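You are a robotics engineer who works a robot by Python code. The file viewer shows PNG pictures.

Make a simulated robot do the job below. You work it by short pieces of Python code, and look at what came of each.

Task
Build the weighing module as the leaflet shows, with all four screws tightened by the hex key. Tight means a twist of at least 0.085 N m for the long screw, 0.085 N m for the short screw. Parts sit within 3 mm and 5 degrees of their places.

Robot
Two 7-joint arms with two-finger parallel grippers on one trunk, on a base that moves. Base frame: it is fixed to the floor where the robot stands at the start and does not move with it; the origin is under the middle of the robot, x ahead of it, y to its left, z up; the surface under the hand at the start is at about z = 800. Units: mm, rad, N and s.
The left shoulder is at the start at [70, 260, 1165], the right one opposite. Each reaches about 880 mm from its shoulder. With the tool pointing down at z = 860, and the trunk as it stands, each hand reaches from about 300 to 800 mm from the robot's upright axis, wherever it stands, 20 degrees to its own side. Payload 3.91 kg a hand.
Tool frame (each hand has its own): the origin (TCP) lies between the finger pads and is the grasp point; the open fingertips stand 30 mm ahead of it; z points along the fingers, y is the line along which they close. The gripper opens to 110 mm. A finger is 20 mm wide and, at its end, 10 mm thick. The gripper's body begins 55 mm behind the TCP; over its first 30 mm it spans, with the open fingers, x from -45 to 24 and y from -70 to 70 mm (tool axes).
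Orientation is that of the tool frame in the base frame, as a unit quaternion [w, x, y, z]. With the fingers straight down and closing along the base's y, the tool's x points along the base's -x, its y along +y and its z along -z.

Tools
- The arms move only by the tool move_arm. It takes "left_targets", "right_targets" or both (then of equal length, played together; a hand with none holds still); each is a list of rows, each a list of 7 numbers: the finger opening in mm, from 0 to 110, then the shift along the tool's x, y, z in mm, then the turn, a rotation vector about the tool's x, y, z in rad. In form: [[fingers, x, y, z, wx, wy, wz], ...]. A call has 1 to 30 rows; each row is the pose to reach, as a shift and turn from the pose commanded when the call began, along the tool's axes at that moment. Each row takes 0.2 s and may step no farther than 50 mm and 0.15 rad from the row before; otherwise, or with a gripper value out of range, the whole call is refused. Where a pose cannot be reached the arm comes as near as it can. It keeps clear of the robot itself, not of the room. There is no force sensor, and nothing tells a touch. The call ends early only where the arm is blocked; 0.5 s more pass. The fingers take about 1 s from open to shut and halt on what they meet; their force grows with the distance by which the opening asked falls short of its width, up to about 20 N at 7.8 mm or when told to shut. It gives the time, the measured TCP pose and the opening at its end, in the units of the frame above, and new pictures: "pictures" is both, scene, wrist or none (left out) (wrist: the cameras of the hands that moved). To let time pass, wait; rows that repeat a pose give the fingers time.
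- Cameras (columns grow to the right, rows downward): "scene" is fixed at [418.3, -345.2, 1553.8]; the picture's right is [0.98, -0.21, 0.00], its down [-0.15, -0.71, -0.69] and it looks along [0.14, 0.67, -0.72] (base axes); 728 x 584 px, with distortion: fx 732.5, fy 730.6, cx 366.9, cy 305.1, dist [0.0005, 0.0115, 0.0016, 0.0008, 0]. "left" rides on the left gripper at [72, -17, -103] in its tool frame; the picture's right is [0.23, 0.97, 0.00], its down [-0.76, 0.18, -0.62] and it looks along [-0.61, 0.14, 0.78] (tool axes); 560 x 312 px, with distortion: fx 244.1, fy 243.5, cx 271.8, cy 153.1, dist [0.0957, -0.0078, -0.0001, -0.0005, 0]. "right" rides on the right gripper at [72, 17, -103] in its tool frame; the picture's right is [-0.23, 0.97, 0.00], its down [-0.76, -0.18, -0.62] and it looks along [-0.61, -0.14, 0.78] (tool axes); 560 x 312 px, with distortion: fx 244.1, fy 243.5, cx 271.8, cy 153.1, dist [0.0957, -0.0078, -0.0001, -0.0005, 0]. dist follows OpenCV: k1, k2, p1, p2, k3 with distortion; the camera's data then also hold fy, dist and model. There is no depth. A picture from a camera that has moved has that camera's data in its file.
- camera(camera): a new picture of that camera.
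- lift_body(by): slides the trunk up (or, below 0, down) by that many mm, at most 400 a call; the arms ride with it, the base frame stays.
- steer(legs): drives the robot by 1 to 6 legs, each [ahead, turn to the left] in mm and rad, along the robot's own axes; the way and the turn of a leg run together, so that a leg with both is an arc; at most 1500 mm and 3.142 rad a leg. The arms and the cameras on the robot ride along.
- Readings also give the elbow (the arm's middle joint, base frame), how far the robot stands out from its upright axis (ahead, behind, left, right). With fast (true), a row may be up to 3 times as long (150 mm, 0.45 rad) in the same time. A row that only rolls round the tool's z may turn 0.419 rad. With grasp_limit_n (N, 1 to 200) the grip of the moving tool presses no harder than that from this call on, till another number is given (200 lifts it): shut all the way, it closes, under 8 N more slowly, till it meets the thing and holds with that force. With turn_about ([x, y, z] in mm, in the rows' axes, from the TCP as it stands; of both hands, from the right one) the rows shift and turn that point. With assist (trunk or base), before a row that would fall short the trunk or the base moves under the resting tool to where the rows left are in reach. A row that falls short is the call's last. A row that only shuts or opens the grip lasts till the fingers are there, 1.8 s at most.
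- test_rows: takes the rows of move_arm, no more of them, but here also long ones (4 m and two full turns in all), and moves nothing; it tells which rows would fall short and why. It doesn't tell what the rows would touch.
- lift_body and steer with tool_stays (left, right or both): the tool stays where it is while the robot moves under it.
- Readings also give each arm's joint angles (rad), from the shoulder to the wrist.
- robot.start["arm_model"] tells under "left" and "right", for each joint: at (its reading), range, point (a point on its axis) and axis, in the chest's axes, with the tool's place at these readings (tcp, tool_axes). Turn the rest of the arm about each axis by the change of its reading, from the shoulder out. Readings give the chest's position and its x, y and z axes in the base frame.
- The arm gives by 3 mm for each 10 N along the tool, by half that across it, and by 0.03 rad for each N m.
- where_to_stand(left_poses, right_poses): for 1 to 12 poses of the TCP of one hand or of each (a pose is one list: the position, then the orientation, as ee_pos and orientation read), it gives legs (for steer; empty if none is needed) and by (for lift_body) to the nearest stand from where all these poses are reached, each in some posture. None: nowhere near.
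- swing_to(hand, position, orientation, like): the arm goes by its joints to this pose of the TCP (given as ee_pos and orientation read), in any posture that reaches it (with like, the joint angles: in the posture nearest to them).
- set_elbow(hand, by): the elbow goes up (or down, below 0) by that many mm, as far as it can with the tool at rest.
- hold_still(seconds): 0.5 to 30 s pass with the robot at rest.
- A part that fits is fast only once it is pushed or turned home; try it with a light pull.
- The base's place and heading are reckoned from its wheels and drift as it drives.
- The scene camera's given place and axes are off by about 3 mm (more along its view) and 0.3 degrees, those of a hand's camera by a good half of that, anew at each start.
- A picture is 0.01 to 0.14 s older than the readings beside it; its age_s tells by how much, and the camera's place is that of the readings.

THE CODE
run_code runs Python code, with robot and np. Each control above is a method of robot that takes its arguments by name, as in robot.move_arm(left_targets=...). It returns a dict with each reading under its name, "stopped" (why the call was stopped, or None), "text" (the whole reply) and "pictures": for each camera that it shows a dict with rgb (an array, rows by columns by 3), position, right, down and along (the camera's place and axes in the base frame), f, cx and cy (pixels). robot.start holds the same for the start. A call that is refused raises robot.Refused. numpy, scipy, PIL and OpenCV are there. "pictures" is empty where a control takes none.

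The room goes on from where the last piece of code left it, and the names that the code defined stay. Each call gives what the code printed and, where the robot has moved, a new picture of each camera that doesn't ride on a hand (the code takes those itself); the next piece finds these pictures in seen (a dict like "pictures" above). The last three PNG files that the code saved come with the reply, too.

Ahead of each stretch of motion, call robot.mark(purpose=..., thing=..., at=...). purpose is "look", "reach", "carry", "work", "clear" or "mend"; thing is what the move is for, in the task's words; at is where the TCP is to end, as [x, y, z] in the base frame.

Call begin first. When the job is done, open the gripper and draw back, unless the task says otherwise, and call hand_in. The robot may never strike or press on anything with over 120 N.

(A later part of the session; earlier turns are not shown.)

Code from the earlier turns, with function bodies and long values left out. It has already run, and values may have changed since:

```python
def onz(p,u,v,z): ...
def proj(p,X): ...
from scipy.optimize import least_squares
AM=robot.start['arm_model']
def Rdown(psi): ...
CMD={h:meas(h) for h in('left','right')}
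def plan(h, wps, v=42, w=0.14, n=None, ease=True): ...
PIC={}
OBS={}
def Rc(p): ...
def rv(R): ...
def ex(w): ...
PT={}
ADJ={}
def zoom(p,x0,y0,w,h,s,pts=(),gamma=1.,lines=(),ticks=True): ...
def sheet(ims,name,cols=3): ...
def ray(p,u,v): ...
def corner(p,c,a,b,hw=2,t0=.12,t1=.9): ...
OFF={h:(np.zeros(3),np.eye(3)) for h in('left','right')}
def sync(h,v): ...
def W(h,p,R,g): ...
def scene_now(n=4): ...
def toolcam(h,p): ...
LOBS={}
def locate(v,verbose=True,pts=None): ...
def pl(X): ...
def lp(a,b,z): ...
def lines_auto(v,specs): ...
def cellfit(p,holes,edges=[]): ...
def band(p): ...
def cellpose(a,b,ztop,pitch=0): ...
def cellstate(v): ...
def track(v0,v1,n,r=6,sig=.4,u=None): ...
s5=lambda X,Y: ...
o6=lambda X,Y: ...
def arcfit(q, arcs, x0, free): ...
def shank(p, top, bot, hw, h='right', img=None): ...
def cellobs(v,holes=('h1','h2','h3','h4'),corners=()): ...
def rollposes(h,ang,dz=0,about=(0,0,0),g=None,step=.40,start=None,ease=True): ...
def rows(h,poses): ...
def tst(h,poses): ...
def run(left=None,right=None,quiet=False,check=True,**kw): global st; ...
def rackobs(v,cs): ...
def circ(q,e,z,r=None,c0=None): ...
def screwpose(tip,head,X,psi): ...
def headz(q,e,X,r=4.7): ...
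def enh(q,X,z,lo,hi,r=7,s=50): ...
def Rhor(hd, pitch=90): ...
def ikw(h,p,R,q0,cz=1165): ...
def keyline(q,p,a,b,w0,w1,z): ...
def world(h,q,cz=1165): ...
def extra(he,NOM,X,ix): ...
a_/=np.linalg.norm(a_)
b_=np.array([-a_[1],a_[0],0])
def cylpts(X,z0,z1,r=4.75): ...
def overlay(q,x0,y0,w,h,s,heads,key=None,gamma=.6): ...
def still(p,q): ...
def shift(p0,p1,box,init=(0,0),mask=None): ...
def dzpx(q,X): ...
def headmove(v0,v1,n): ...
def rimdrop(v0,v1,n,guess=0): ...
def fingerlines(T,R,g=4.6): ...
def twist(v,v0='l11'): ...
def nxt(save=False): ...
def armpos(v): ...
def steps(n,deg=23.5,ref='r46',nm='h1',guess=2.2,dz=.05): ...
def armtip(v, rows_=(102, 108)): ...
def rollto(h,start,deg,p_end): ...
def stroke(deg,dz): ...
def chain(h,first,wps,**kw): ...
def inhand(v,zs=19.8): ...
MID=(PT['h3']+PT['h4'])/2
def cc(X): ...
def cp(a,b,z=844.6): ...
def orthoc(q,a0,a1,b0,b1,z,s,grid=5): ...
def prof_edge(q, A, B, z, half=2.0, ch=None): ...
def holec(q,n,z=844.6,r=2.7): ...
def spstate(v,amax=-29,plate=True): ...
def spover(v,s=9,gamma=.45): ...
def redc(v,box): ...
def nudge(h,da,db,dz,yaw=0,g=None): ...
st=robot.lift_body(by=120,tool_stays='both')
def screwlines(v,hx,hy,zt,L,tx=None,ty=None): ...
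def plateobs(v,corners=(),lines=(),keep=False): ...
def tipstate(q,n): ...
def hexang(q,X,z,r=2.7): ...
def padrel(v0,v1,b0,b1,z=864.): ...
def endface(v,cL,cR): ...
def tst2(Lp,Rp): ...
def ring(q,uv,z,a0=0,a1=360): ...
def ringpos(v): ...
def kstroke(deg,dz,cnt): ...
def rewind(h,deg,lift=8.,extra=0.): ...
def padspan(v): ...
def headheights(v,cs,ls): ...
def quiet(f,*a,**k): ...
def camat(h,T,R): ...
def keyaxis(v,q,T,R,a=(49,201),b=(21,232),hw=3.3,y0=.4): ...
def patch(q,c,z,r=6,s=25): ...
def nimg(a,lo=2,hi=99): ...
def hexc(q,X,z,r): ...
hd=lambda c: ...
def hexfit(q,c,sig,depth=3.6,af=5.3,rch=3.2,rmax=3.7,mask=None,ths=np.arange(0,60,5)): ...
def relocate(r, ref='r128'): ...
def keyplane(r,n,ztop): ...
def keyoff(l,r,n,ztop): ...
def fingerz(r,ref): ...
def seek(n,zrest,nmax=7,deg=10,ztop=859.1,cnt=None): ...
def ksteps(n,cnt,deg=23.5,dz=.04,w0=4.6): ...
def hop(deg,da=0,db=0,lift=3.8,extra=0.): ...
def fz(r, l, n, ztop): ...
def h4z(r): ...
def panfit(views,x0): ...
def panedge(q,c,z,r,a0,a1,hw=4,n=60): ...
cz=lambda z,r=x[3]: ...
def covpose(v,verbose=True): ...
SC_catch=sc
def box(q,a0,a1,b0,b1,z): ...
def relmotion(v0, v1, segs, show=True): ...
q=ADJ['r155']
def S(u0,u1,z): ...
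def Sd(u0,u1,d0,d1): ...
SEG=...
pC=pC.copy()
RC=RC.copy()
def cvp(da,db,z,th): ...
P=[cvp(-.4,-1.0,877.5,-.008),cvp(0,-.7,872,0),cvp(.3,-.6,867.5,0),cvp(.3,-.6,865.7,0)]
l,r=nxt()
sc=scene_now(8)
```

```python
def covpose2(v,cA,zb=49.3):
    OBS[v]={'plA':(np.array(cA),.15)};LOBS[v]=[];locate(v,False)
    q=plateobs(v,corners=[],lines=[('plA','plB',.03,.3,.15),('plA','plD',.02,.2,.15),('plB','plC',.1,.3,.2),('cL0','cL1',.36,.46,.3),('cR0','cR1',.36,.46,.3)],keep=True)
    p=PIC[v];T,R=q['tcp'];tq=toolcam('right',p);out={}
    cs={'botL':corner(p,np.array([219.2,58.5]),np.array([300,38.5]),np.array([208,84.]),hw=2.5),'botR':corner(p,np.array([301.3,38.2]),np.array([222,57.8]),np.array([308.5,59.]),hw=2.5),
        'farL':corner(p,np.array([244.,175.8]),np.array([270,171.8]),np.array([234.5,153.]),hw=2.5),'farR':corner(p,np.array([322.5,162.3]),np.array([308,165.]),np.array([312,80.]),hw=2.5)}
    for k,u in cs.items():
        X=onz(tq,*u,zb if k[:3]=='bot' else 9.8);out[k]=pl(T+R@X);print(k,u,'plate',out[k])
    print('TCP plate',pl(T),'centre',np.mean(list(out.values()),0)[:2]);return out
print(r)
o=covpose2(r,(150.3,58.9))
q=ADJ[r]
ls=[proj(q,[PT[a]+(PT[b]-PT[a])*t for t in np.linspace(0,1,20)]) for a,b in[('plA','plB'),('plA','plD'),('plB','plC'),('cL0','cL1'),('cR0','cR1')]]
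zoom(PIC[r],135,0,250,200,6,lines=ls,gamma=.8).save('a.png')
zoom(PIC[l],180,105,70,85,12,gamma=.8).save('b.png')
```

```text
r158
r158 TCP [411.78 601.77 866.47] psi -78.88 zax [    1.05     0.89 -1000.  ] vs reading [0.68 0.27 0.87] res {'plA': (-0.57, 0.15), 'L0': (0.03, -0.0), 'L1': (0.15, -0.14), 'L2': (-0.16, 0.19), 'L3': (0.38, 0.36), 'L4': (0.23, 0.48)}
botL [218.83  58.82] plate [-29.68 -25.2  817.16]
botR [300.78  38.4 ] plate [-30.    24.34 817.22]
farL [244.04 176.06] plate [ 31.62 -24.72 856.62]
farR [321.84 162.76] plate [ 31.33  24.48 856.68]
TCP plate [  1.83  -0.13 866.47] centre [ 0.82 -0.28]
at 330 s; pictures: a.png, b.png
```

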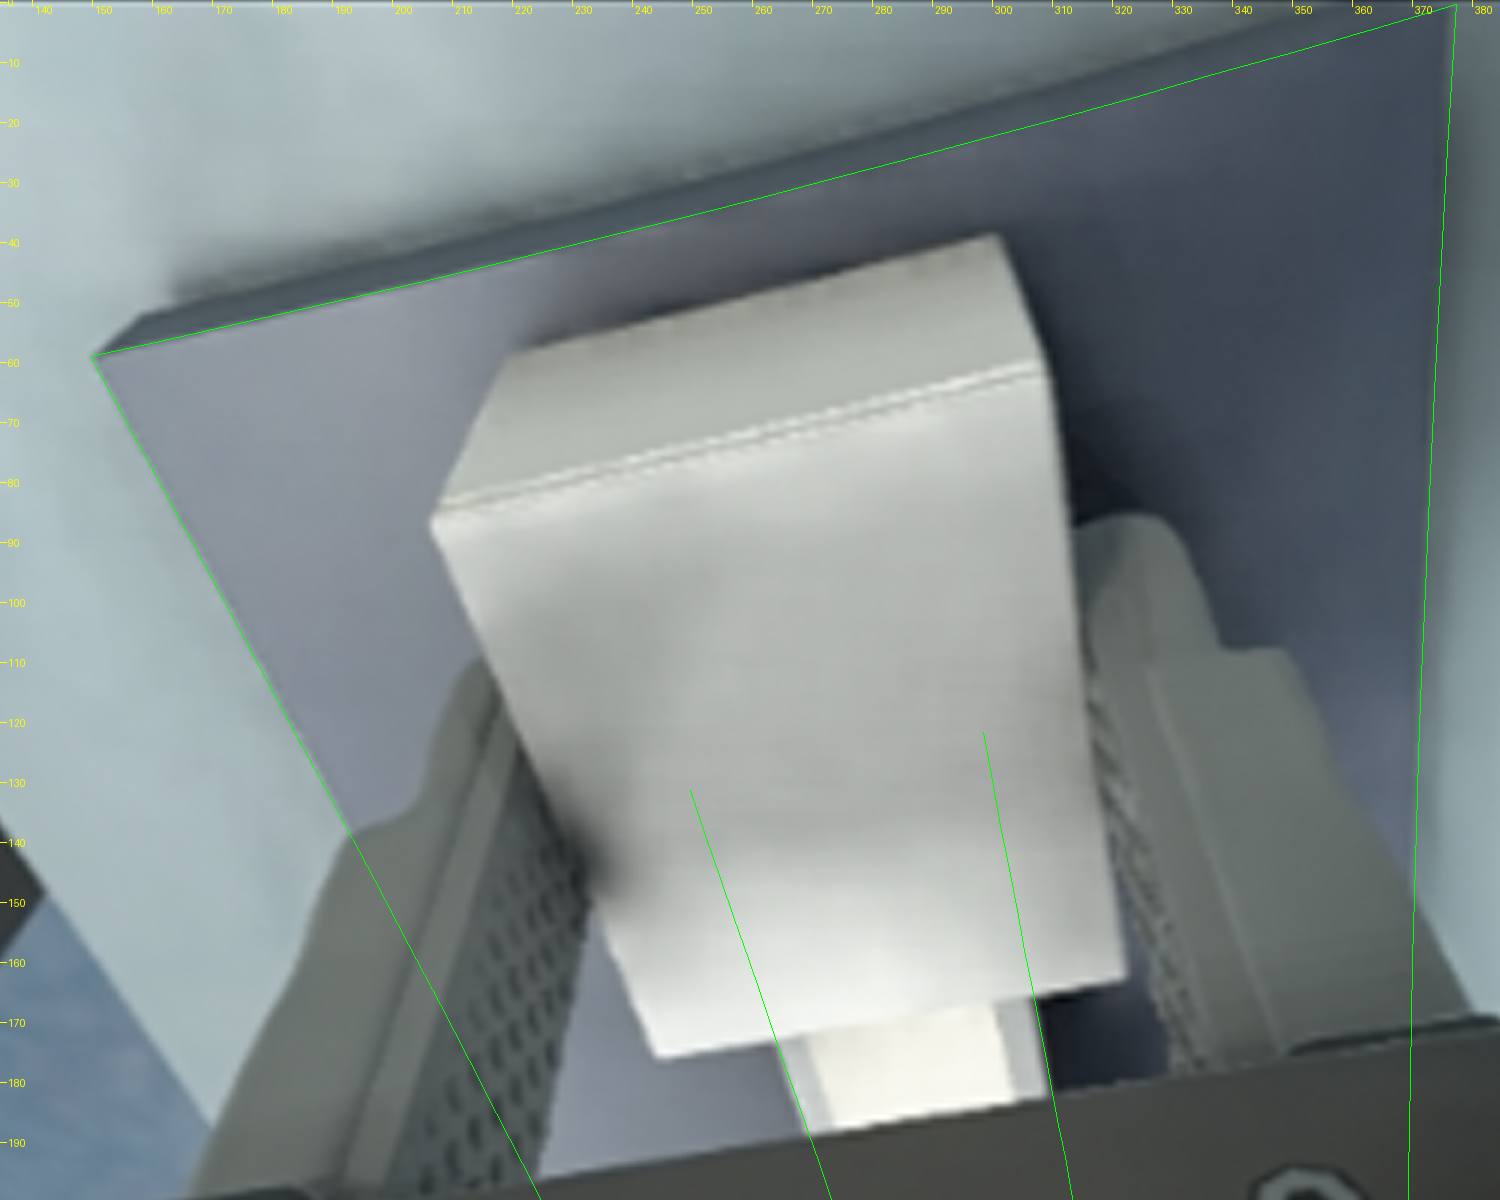

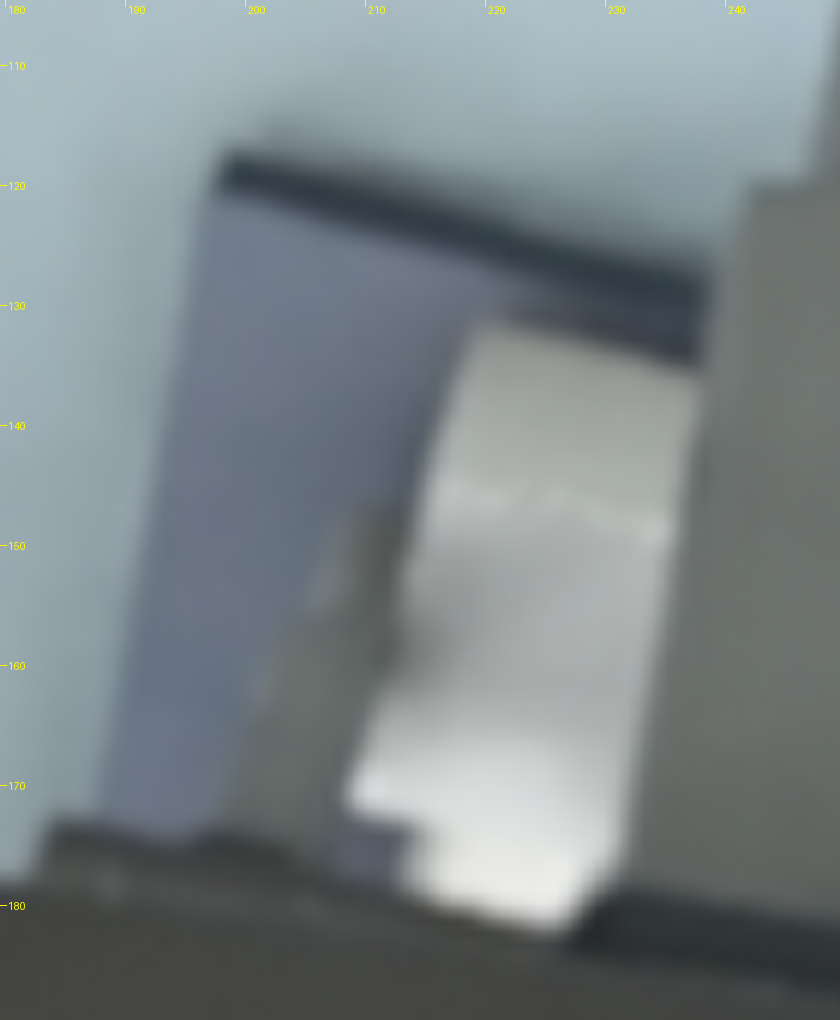

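```python
robot.mark(purpose='work',thing='cover',at=[float(x) for x in lp(2.0,0,866.3)])
run(right=[cvp(.8,-.4,863.5,0),cvp(.8,-.4,862,0)])
l,r=nxt()
o=covpose2(r,(150.3,58.9))
ims=[]
sc=scene_now(12);SCP=sc
ims.append(zoom(sc,295,370,110,105,8,gamma=.9))
ims.append(zoom(PIC['r153'],0,60,170,160,5,gamma=.9))
sheet(ims,'a.png',2)
Cp=np.array([511.1,164,805.]);out=[]
for k,p in PIC.items():
    d=Cp-p['position']
    if d@p['along']<0.5*np.linalg.norm(d): continue
    u=proj(p,Cp)[0];H,Wd=p['rgb'].shape[:2]
    if 10<u[0]<Wd-10 and 10<u[1]<H-100 and np.linalg.norm(d)/p['f']<2: print(k,u.round(),round(np.linalg.norm(d)/p['f'],2),np.round(-d),end=' | ')
```

```text
right p [411.1 601.5 865.6] psi -79.0 z [    1.     2. -1000.] g 49.3 | err [1.48 2.43 3.6 ] mrad [ 1.5 -1.3 -2.9] | q [ 1.45  0.01 -2.    1.54 -1.13 -0.11 -1.21]
r159 TCP [411.79 601.76 866.53] psi -78.89 zax [    1.29     1.24 -1000.  ] vs reading [0.69 0.26 0.93] res {'plA': (-0.58, 0.17), 'L0': (0.02, 0.02), 'L1': (0.19, -0.17), 'L2': (-0.07, 0.1), 'L3': (0.37, 0.32), 'L4': (0.25, 0.39)}
botL [218.88  58.81] plate [-29.69 -25.14 817.22]
botR [300.95  38.37] plate [-29.99  24.47 817.3 ]
farL [244.02 176.08] plate [ 31.64 -24.73 856.66]
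farR [321.86 162.75] plate [ 31.34  24.5  856.74]
TCP plate [  1.84  -0.12 866.53] centre [ 0.83 -0.22]
s1 [354. 420.] 1.24 [ -93. -509.  749.] | r0 [350.  32.] 1.96 [-129. -101.  450.] | s2 [354. 420.] 1.24 [ -93. -509.  749.] | r20 [211. 106.] 1.07 [ 66. 116. 224.] | l70 [ 42. 210.] 1.92 [-154.  380.  227.] | l75 [ 60. 203.] 1.87 [-152.  364.  232.] | r152 [ 92. 130.] 1.13 [ 109. -169.  188.] | r153 [ 57. 158.] 1.02 [ 108. -170.  148.] |
at 331 s; pictures: scene, a.png
```

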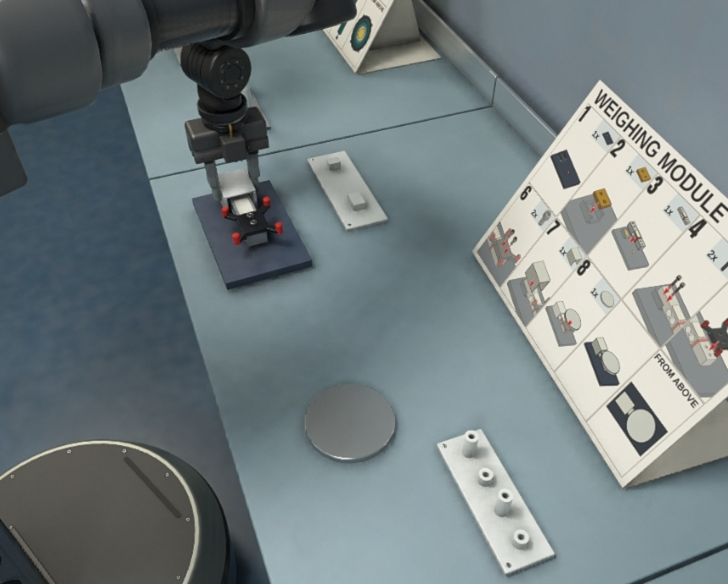

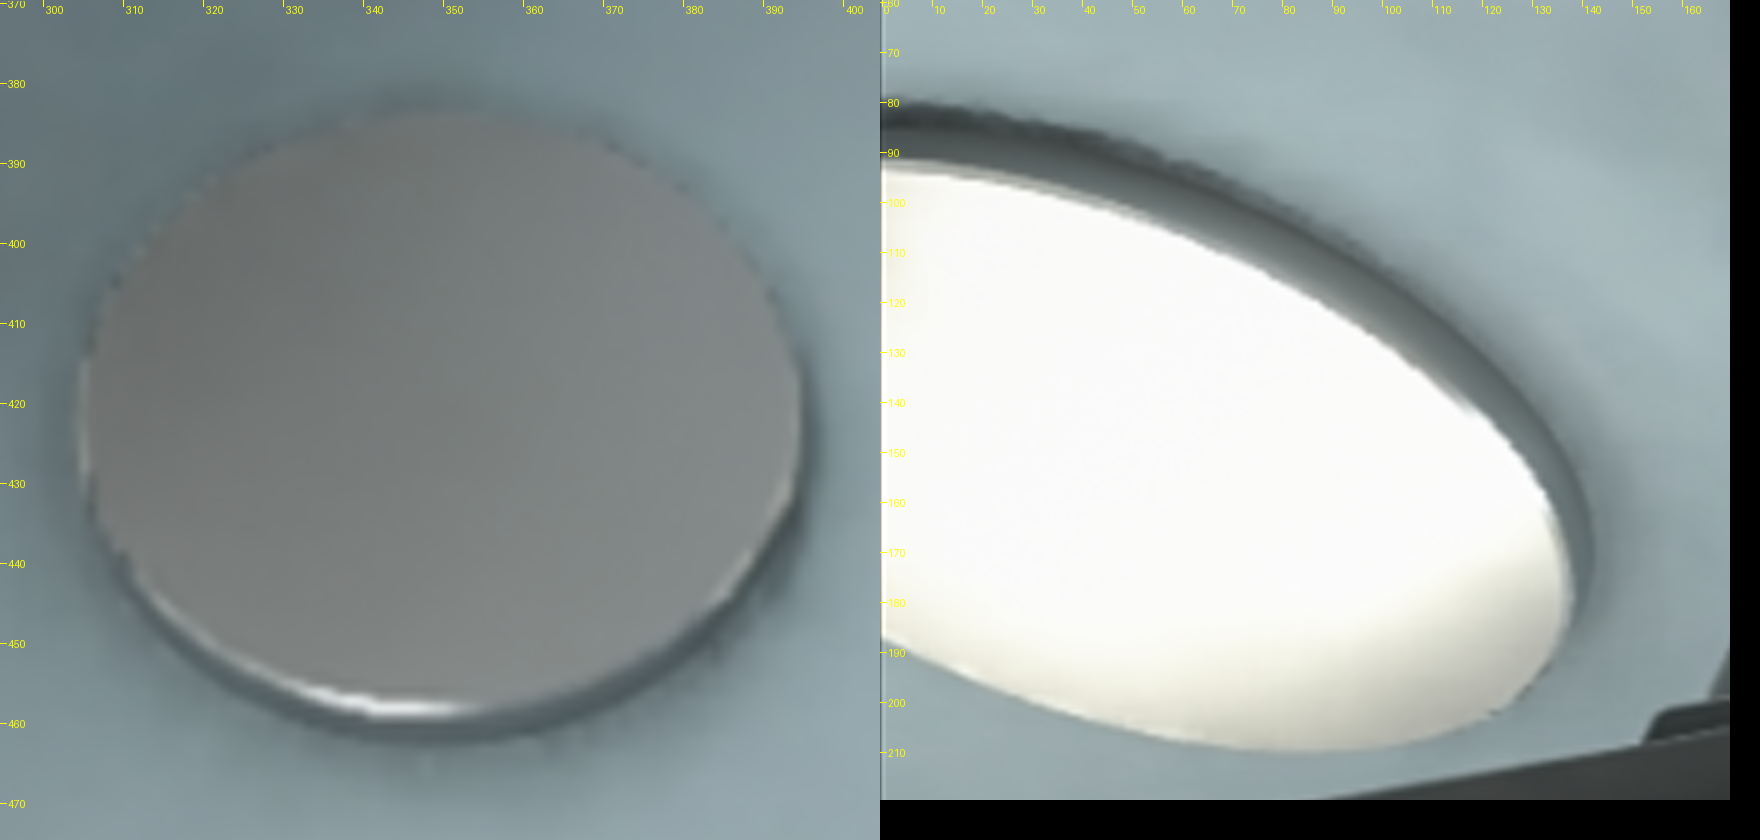

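```python
print(np.array(AM['right']['range']))
sync('right',r);OFF['right']=(np.array([1.9,2.0,-1.0]),np.eye(3))
PAN=np.array([511.1,164.0,808.5])
for ps in(245,260,275):
    xd=Rdown(ps)[:,0];H=PAN+xd*34;H[2]=852
    first=[cvp(.5,-.4,866.5,0)[:2]+(58,),cvp(.5,-.4,869,0)[:2]+(72,)]
    P=chain('right',first,[W('right',lp(3,0,905),280,90),W('right',lp(60,8,925),277,110),W('right',(478,310,905),ps+4,110),W('right',H,ps,110)])
    print(ps,len(P),tst('right',P))
    print(ikw('right',H,Rdown(ps),st['right_joint angles'],1284))
    q=camat('right',H,Rdown(ps));an=np.radians(np.arange(0,360,30));print(proj(q,PAN+55*np.c_[np.cos(an),np.sin(an),0*an]).round().T)
```

```text
[[-1.15  2.97]
 [-0.4   2.57]
 [-2.57  2.57]
 [ 0.03  2.51]
 [-1.47  1.47]
 [-2.01  2.01]
 [-3.    3.  ]]
off [2.17 2.69 4.53] [ 1.24 -1.29 -1.61]
245 15 every row is in reach
(array([ 1.23,  1.21, -1.84,  2.11, -1.1 , -0.39, -1.29]), 0.13131304606255872)
[[350. 318. 271. 229. 208. 210. 228. 257. 289. 321. 346. 359.]
 [100.  75.  69.  87. 119. 151. 176. 190. 193. 184. 164. 134.]]
260 15 every row is in reach
(array([ 1.23,  1.2 , -1.85,  2.13, -1.11, -0.41, -1.52]), 0.14177926009441988)
[[358. 337. 295. 248. 216. 206. 217. 242. 273. 305. 335. 355.]
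 [117.  86.  69.  76. 102. 135. 165. 185. 193. 190. 175. 150.]]
275 15 every row is in reach
(array([ 1.22,  1.2 , -1.86,  2.16, -1.11, -0.43, -1.76]), 0.1525674060031268)
[[359. 350. 318. 271. 229. 208. 210. 228. 257. 289. 321. 346.]
 [134. 100.  75.  69.  87. 119. 151. 176. 190. 193. 184. 164.]]
at 331 s; pictures: scene
```

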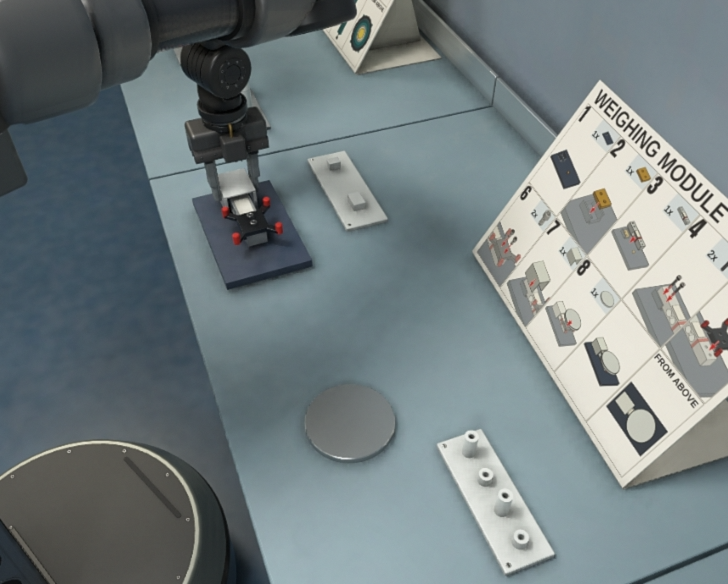

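```python
ps=270;xd=Rdown(ps)[:,0];H=PAN+xd*34;H[2]=850
robot.mark(purpose='clear',thing='cover',at=[float(x) for x in lp(8,1,912)])
first=[cvp(.5,-.4,867,0)[:2]+(60,),cvp(.5,-.4,868.5,0)[:2]+(72,),cvp(.5,-.4,874,0)[:2]+(80,)]
P=chain('right',first,[W('right',lp(2,0,895),281,92),W('right',lp(10,1,915),280,104)],n=2)
run(right=P)
l,r=nxt();RCOV=r;zoom(PIC[r],100,0,360,240,4,gamma=.8).save('a.png')
robot.mark(purpose='reach',thing='pan',at=[float(x) for x in np.r_[(PAN+xd*18)[:2],832]])
P=plan('right',[W('right',lp(65,8,926),278,110),W('right',(478,320,908),273,110),W('right',H,ps,110)])
run(right=P)
l,r=nxt();q=locate(r,False)
an=np.radians(np.arange(0,361,5));zoom(PIC[r],130,20,300,200,5,gamma=.9,lines=[proj(q,PAN+55*np.c_[np.cos(an),np.sin(an),0*an])]).save('b.png')
```

```text
right p [415.3 593.5 916. ] psi -80.2 z [   -3.     3. -1000.] g 103.9 | err [2.78 1.55 0.  ] mrad [ 2.6  3.1 -3.2] | q [ 1.53  0.05 -1.96  1.66 -1.19 -0.07 -1.12]
right p [512.1 198.6 851.4] psi -90.2 z [   -6.     0. -1000.] g 109.9 | err [2.9 2.6 0.4] mrad [-0.   5.7 -2.8] | q [ 1.39  1.16 -2.15  2.11 -0.94 -0.42 -1.71]
at 335 s; pictures: scene, a.png, b.png
```

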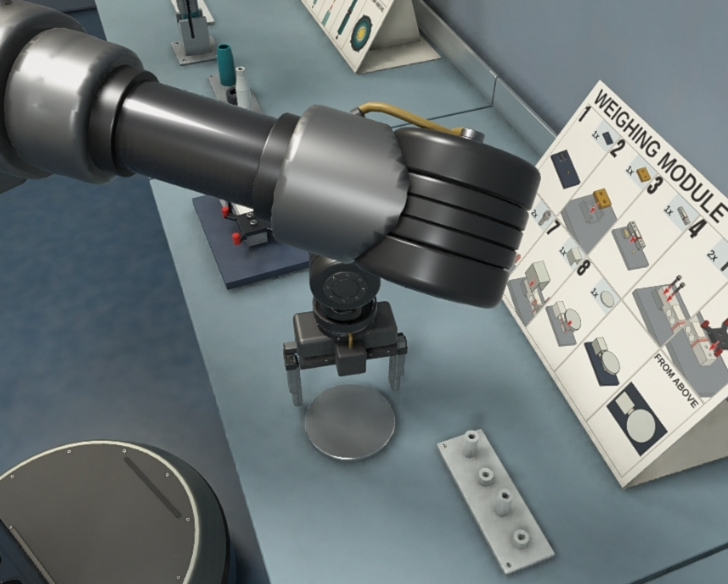

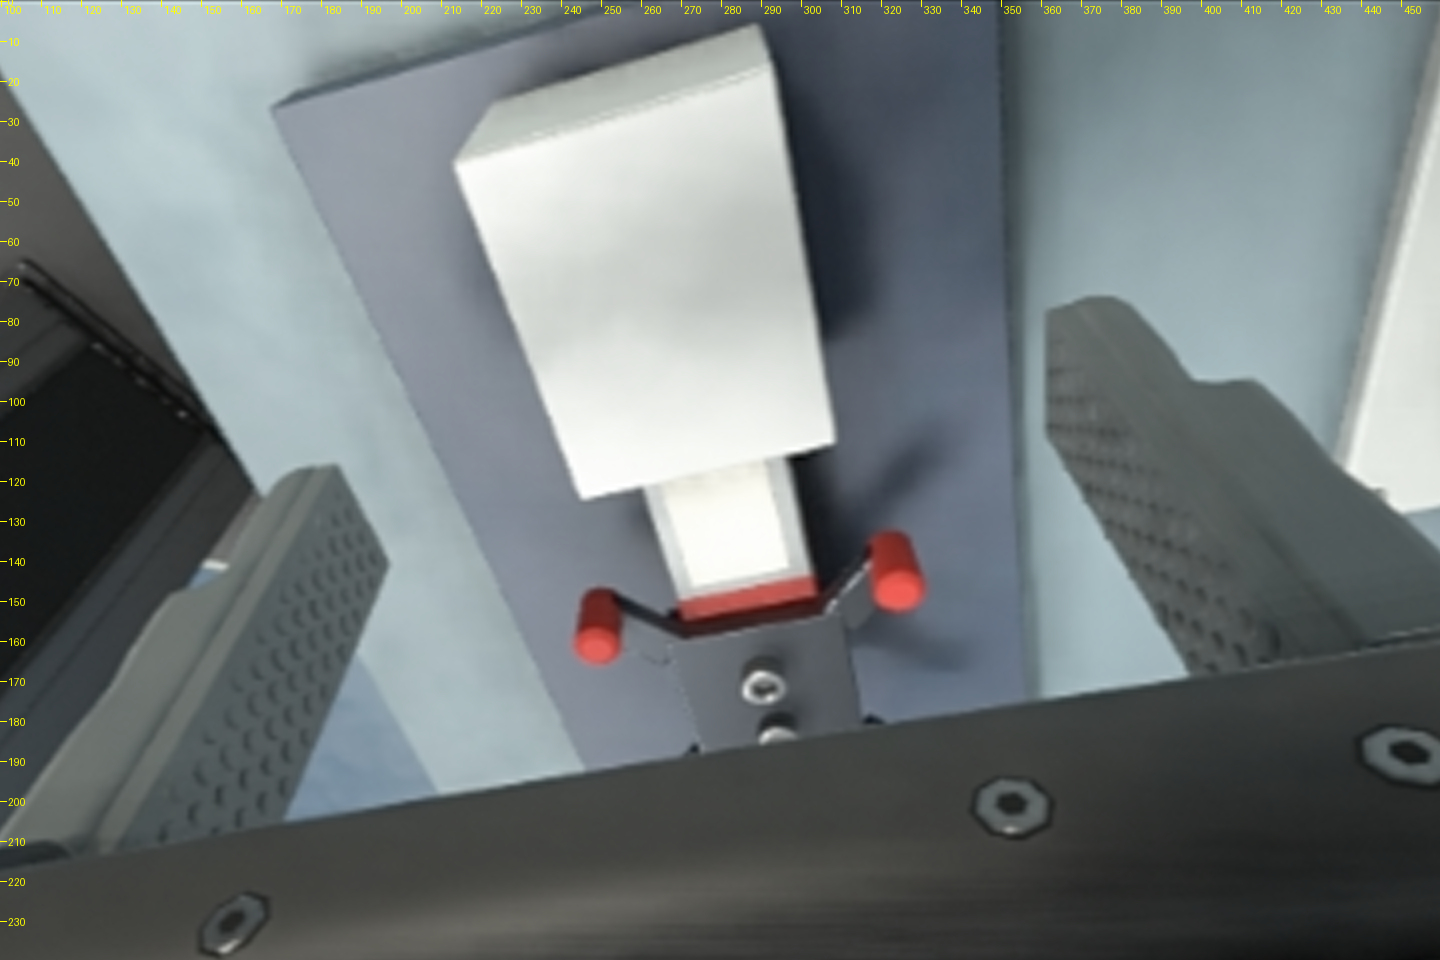

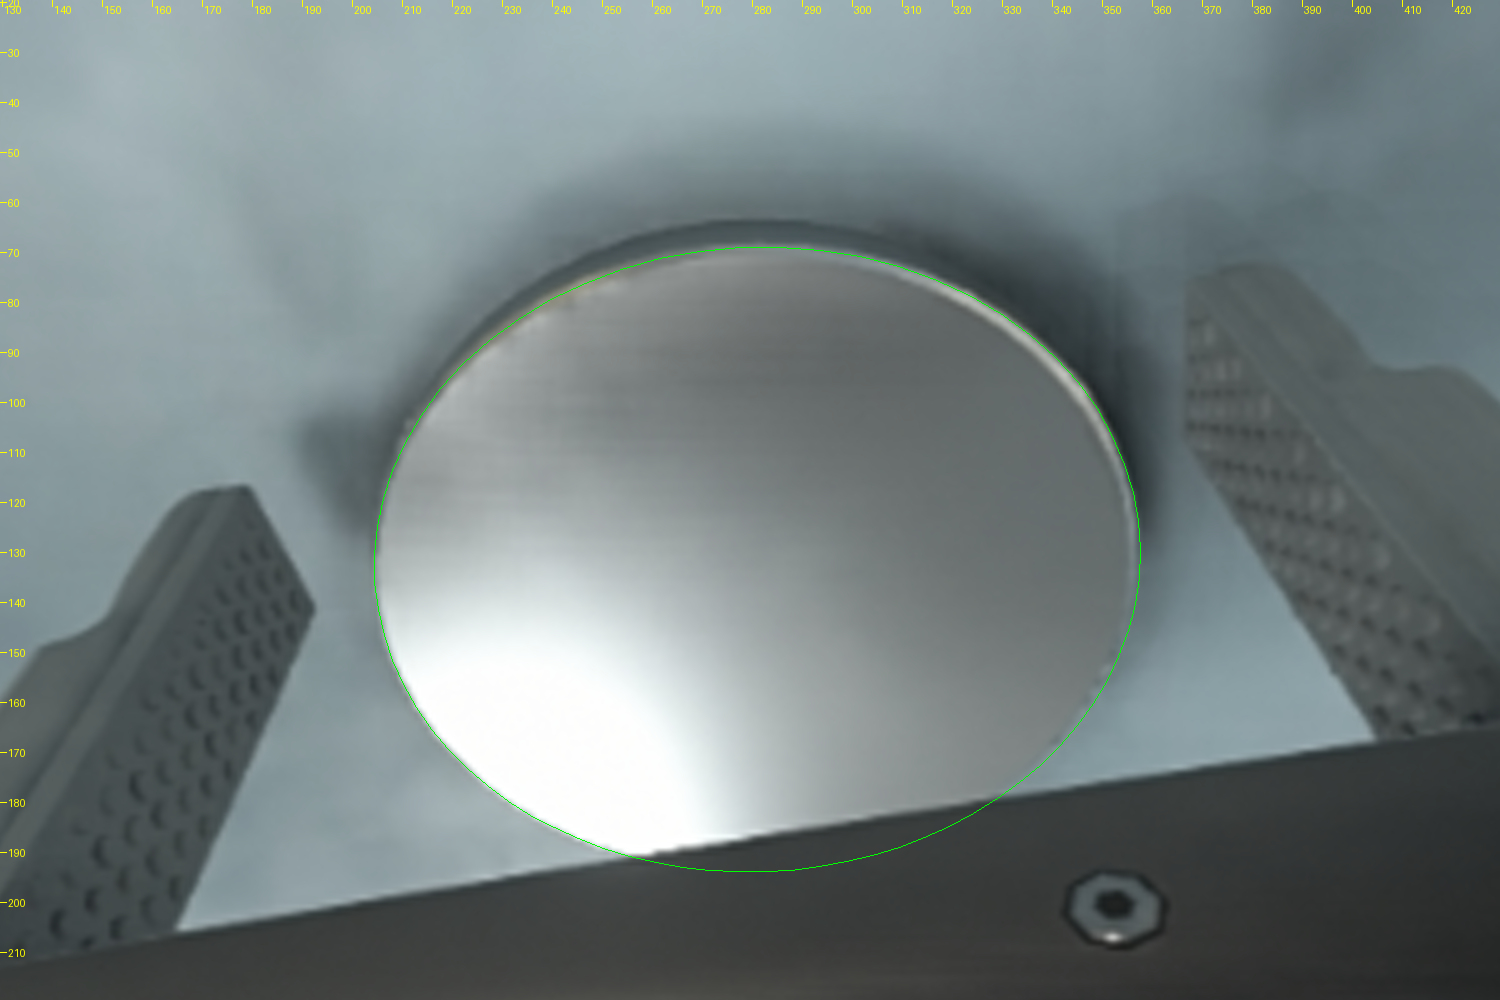

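```python
p=PIC[r];tq=toolcam('right',p);q=ADJ[r];T,R=q['tcp'];print(r,T)
def ony(tq,u,y):
    d=ray(tq,*u);return tq['position']+d*(y-tq['position'][1])/d[1]
for u,y in(((179.5,116.6),-55),((192.6,141.2),-55),((367,75.5),55),((366.8,108),55)): print(ony(tq,u,y))
for z in(807.5,808.5):
    e=np.r_[panedge(q,PAN[:2],z,55,100,275,hw=2.5,n=50),panedge(q,PAN[:2],z,55,-40,95,hw=2,n=40)]
    X=np.array([onz(q,*u,z)[:2] for u in e])
    o=least_squares(lambda x:np.linalg.norm(X-x[:2],axis=1)-x[2],[511,164,55],loss='cauchy',f_scale=.2);print(z,o.x,np.median(abs(o.fun)),'tool',R.T@(np.r_[o.x[:2],z]-T))
# lower edge
e=panedge(q,PAN[:2],800.5,55,75,140,hw=2,n=20)
for z in(799.8,801,802,803): print(z,np.median([np.linalg.norm(onz(q,*u,z)[:2]-o.x[:2]) for u in e]))
zoom(p,190,50,190,150,8,pts=np.r_[e,[proj(q,np.r_[x,808.5])[0] for x in X]],gamma=.8).save('a.png')
# the pads, from the view after the cover's release
v=RCOV;OBS[v]={'plA':(np.array([167.3,26.2]),.2)};LOBS[v]=[];locate(v,False)
qq=plateobs(v,lines=[('plA','plB',.03,.25,.15),('plA','plD',.02,.6,.15),('plB','plC',.1,.6,.2),('bA0','bA1',.1,.9,.2)],keep=True)
for n,u,z in(('cover',(212.8,40.3),856.7),('cover',(293.3,17.3),856.7),('cover',(245,124.3),856.7),('cover',(308.5,110),856.7),('pad',(249,160.6),870),('pad',(324.2,147.3),870),('head',(290.5,171.3),858.9)): print(n,pl(onz(qq,*u,z)),cc(onz(qq,*u,z)))
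print(pl(MID))
```

```text
r161 [512.4  197.96 851.33]
[  9.92 -55.    29.13]
[ -8.64 -55.    28.67]
[10.95 55.   27.61]
[-8.28 55.   26.58]
807.5 [510.77 163.98  55.17] 0.2064660445572848 tool [-33.98  -1.38  43.84]
808.5 [510.93 164.69  54.77] 0.1690418704268808 tool [-33.27  -1.22  42.84]
799.8 54.67911182471252
801 55.076357677710945
802 55.37505156557908
803 55.65296607991198
r160 TCP [415.44 593.2  916.34] psi -80.27 zax [  -4.53    1.79 -999.99] vs reading [ 0.14 -0.3   0.34] res {'plA': (-0.55, 0.61), 'L0': (0.04, 0.13), 'L1': (0.3, 0.17), 'L2': (0.07, -0.05), 'L3': (0.66, 0.82), 'L4': (-2.86, -2.35), 'L5': (-0.16, -0.01)}
cover [-29.49 -25.05 856.7 ] [-126.73  -24.76  856.7 ]
cover [-29.6   24.89 856.7 ] [-126.56   25.18  856.7 ]
cover [ 31.96 -24.88 856.7 ] [-65.28 -24.93 856.7 ]
cover [ 31.61  24.66 856.7 ] [-65.35  24.62 856.7 ]
pad [ 57.49 -28.65 870.  ] [-39.77 -28.84 870.  ]
pad [ 58.61  31.   870.  ] [-38.32  30.81 870.  ]
head [ 87.15  -0.24 858.9 ] [ -9.96  -0.59 858.9 ]
[ 97.1    0.41 844.55]
at 335 s; pictures: a.png
```

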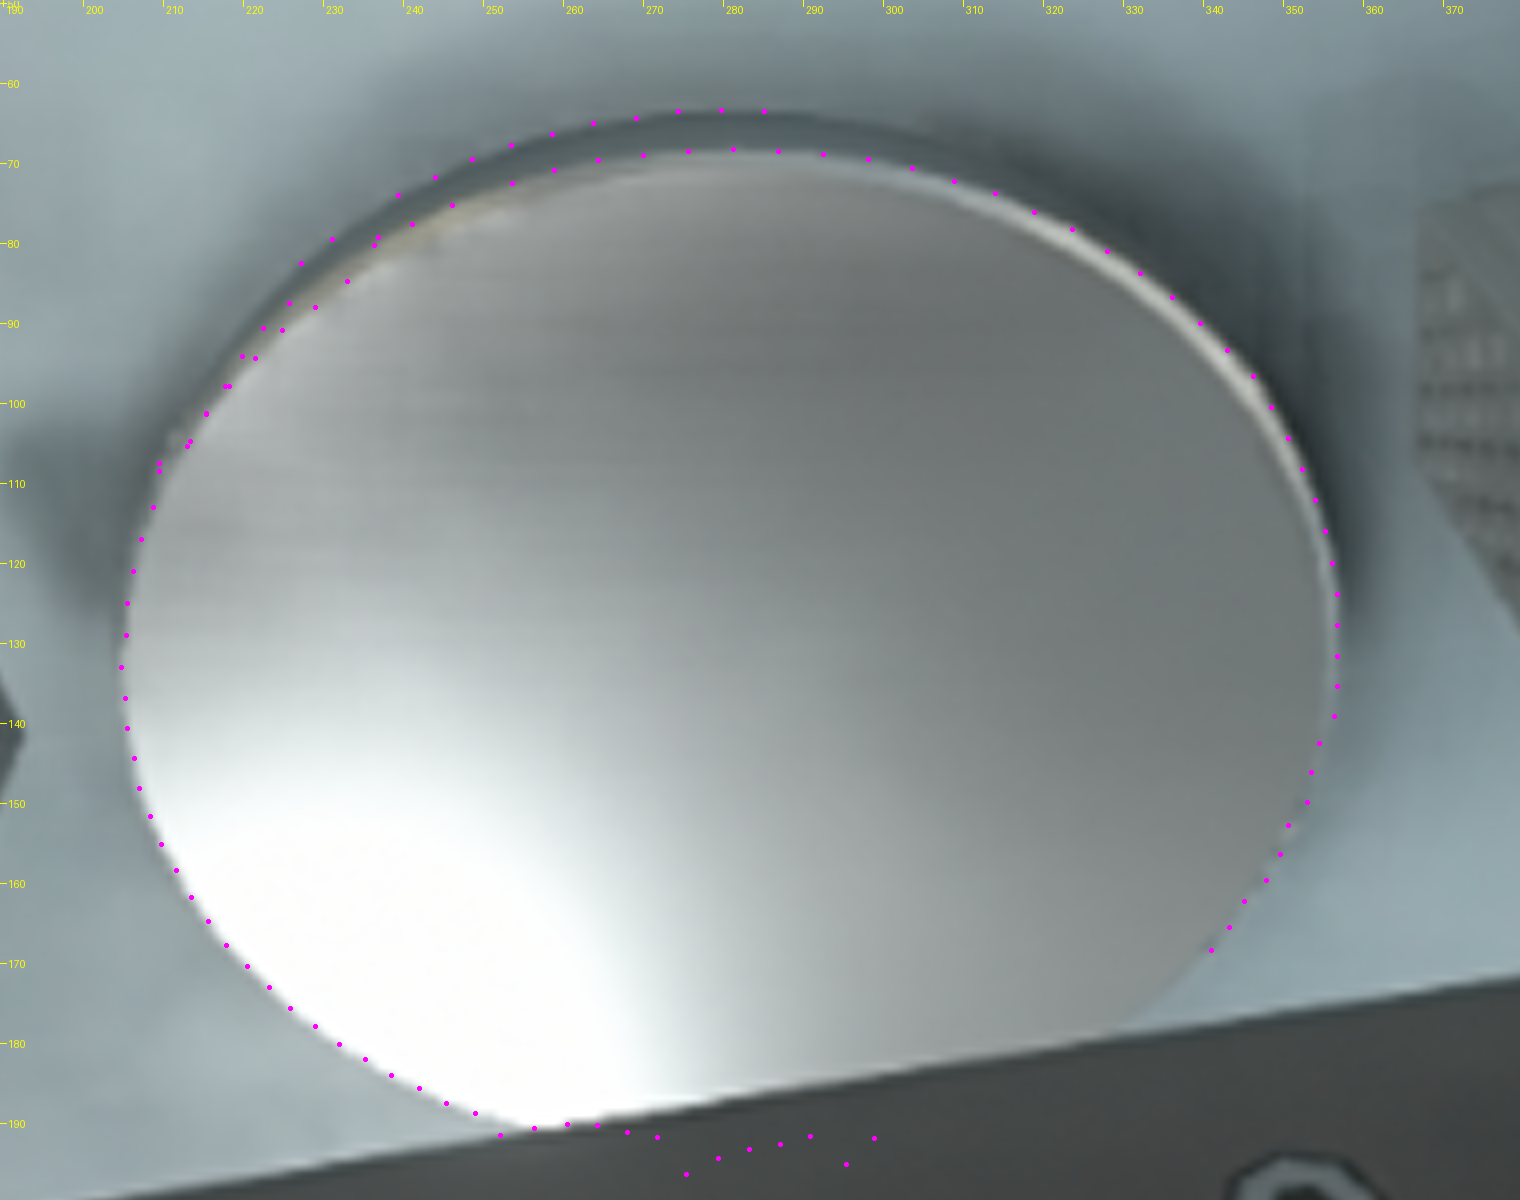

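```python
sync('right',r)
Rp=Rdown(270);c0=np.array([510.85,164.3,0])
def pw(x,z,g=110): return W('right',np.r_[(c0+Rp[:,0]*x)[:2],z],Rp,g)
run(right=[pw(32,843),pw(28,833.6),pw(22,831.6),pw(17.2,831.5)])
l,r=nxt();q=locate(r,False);T,R=q['tcp']
def pancirc(q,c,z,rngs,r0=55,fix=False):
    for hw in(4,2):
        e=np.concatenate([panedge(q,c,z,r0,a0,a1,hw=hw,n=int((a1-a0)/3)) for a0,a1 in rngs])
        X=np.array([onz(q,*u,z)[:2] for u in e])
        o=least_squares(lambda x:np.linalg.norm(X-x[:2],axis=1)-x[2],[c[0],c[1],r0],loss='cauchy',f_scale=.2);c=o.x[:2];r0=o.x[2]
    return o.x,np.median(abs(o.fun)),e
x,m,e=pancirc(q,c0[:2],807.9,[(30,150),(190,230),(-40,-10)])
print(T,x,m,'tool',R.T@(np.r_[x[:2],807.9]-T))
zoom(PIC[r],130,20,300,200,5,gamma=.8,pts=e).save('a.png')
sc=scene_now(8);zoom(sc,275,345,150,130,7,gamma=.8).save('b.png')
```

```text
off [3.2  1.96 0.33] [-0.01  4.96 -0.95]
right p [508.6 183.3 830.7] psi -90.2 z [    1.    -1. -1000.] g 109.9 | err [ 0.95  3.76 -0.47] mrad [-1.4  3.5 -5.2] | q [ 1.28  1.18 -2.1   2.07 -0.88 -0.46 -1.79]
[508.76 183.04 830.75] [510.08 163.06  54.84] 0.12261988330534024 tool [-19.96   1.34  22.87]
at 336 s; pictures: scene, a.png, b.png
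```

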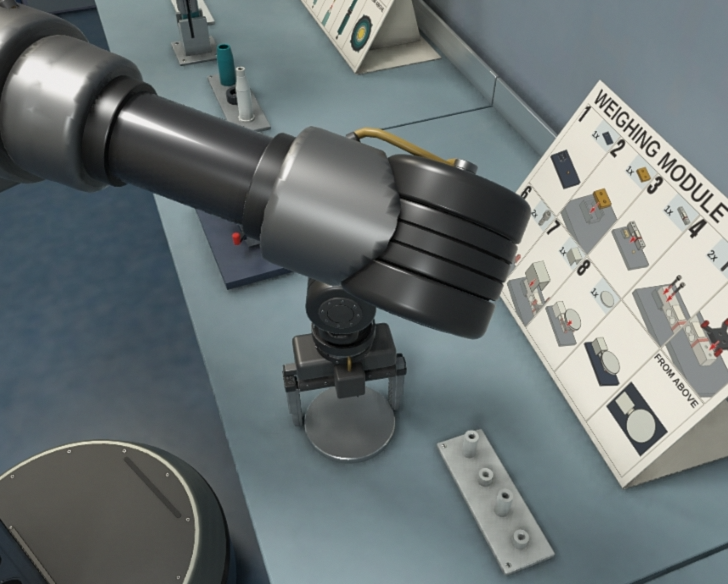

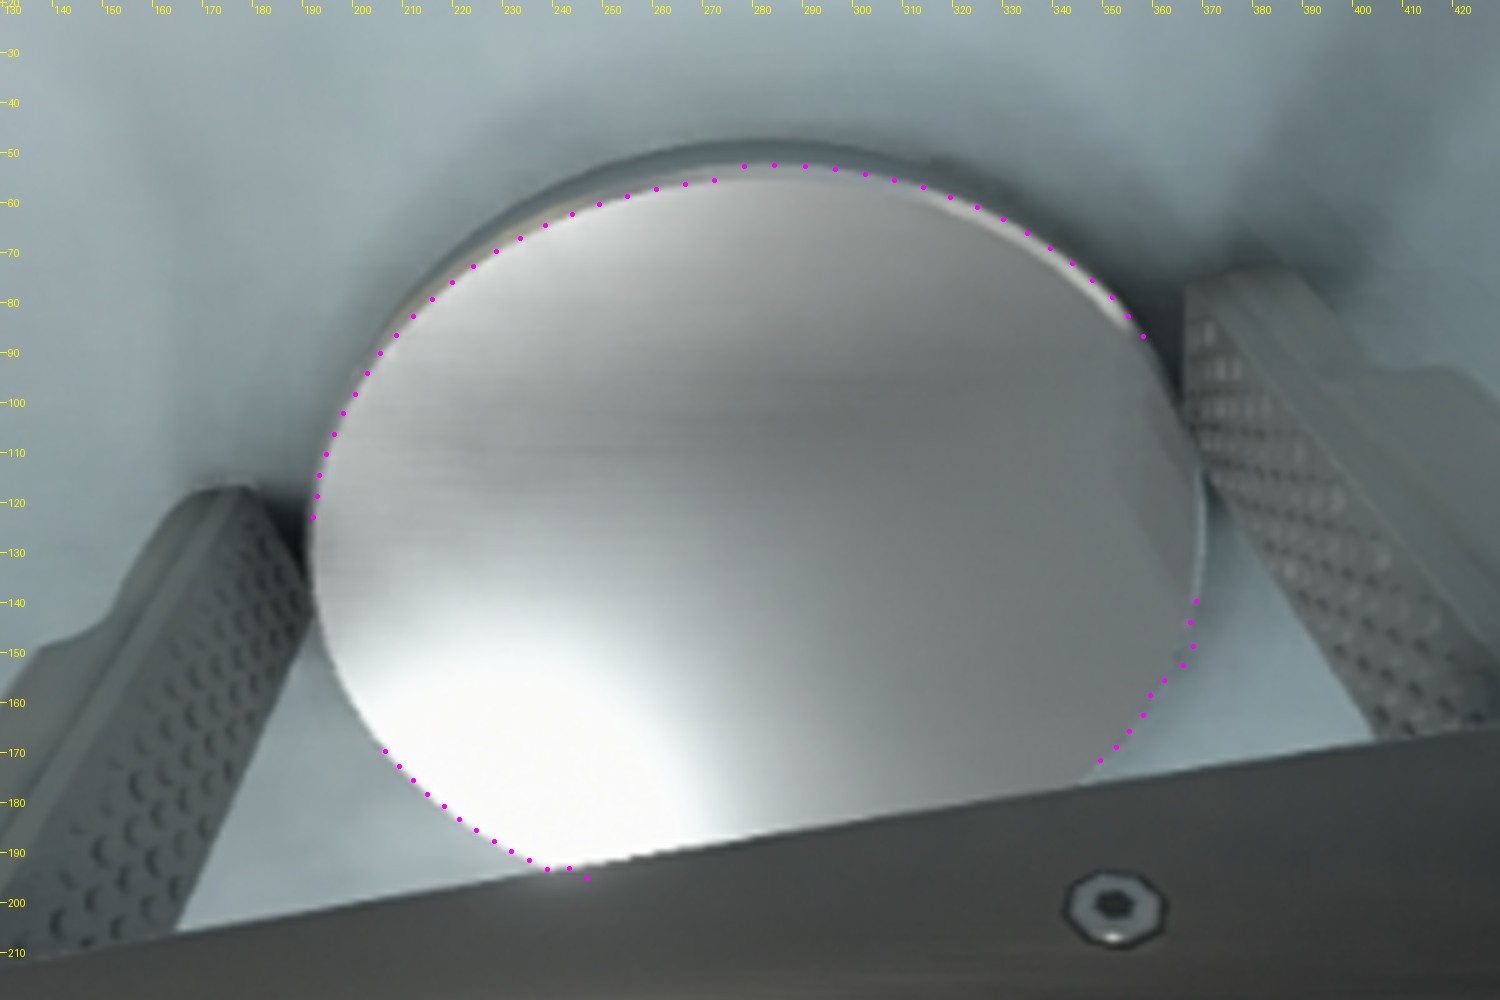

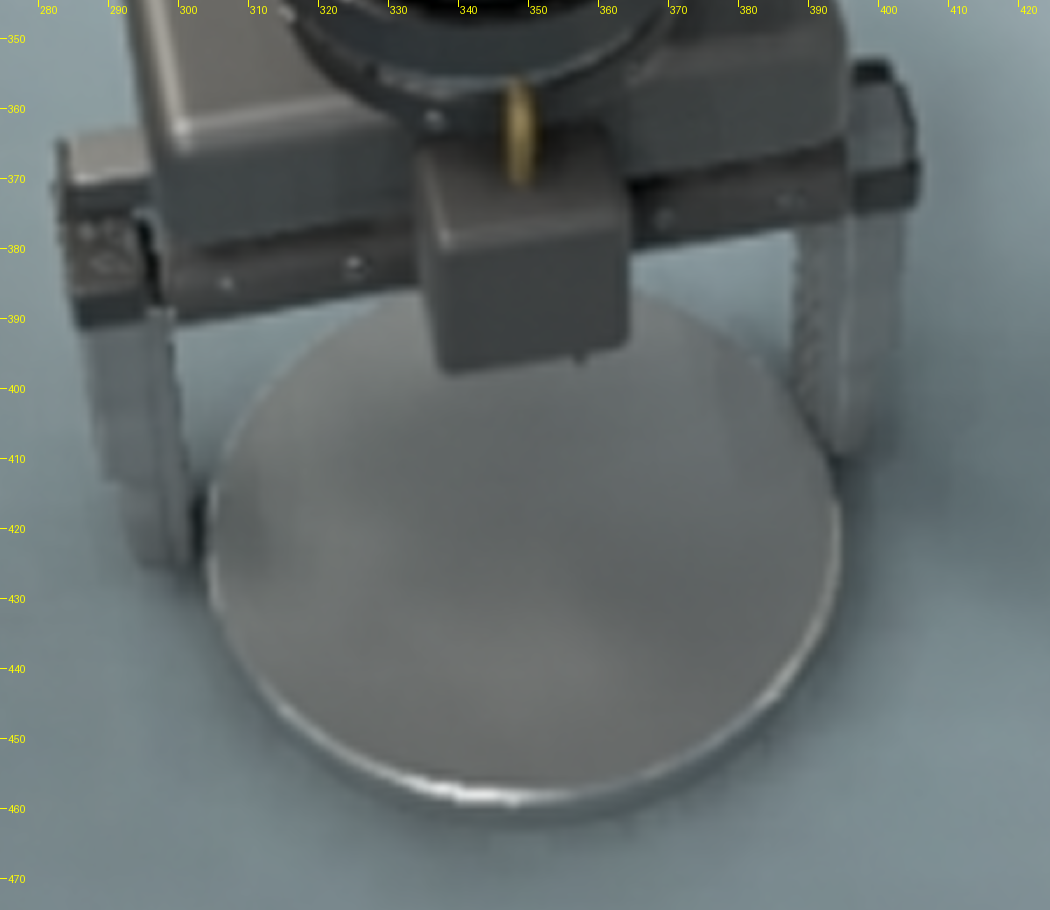

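```python
p0,R0=CMD['right'];p1=p0-4.5*Rp[:,0]+1.1*Rp[:,1]
run(right=[(p1,R0,110),(p1,R0,110),(p1,R0,0)])
l,r=nxt();q=locate(r,False);T,R=q['tcp']
x,m,e=pancirc(q,np.array([510.1,163]),807.9,[(30,150),(195,230),(-40,-15)])
print(T,x,m,'tool',R.T@(np.r_[x[:2],807.9]-T));RG0=r
zoom(PIC[r],130,20,300,200,5,gamma=.8,pts=e).save('a.png')
sc=scene_now(8);zoom(sc,275,345,150,130,7,gamma=.8).save('b.png')
```

```text
right p [510.2 177.5 829.3] psi -90.2 z [   -0.    -3. -1000.] g 108.8 | err [ 1.45  2.46 -1.87] mrad [-2.8  5.  -3.8] | q [ 1.28  1.2  -2.1   2.07 -0.87 -0.45 -1.81]
[510.81 176.8  830.04] [511.22 163.12  54.63] 0.1503490757986583 tool [-13.64   0.43  22.16]
at 337 s; pictures: scene, a.png, b.png
```

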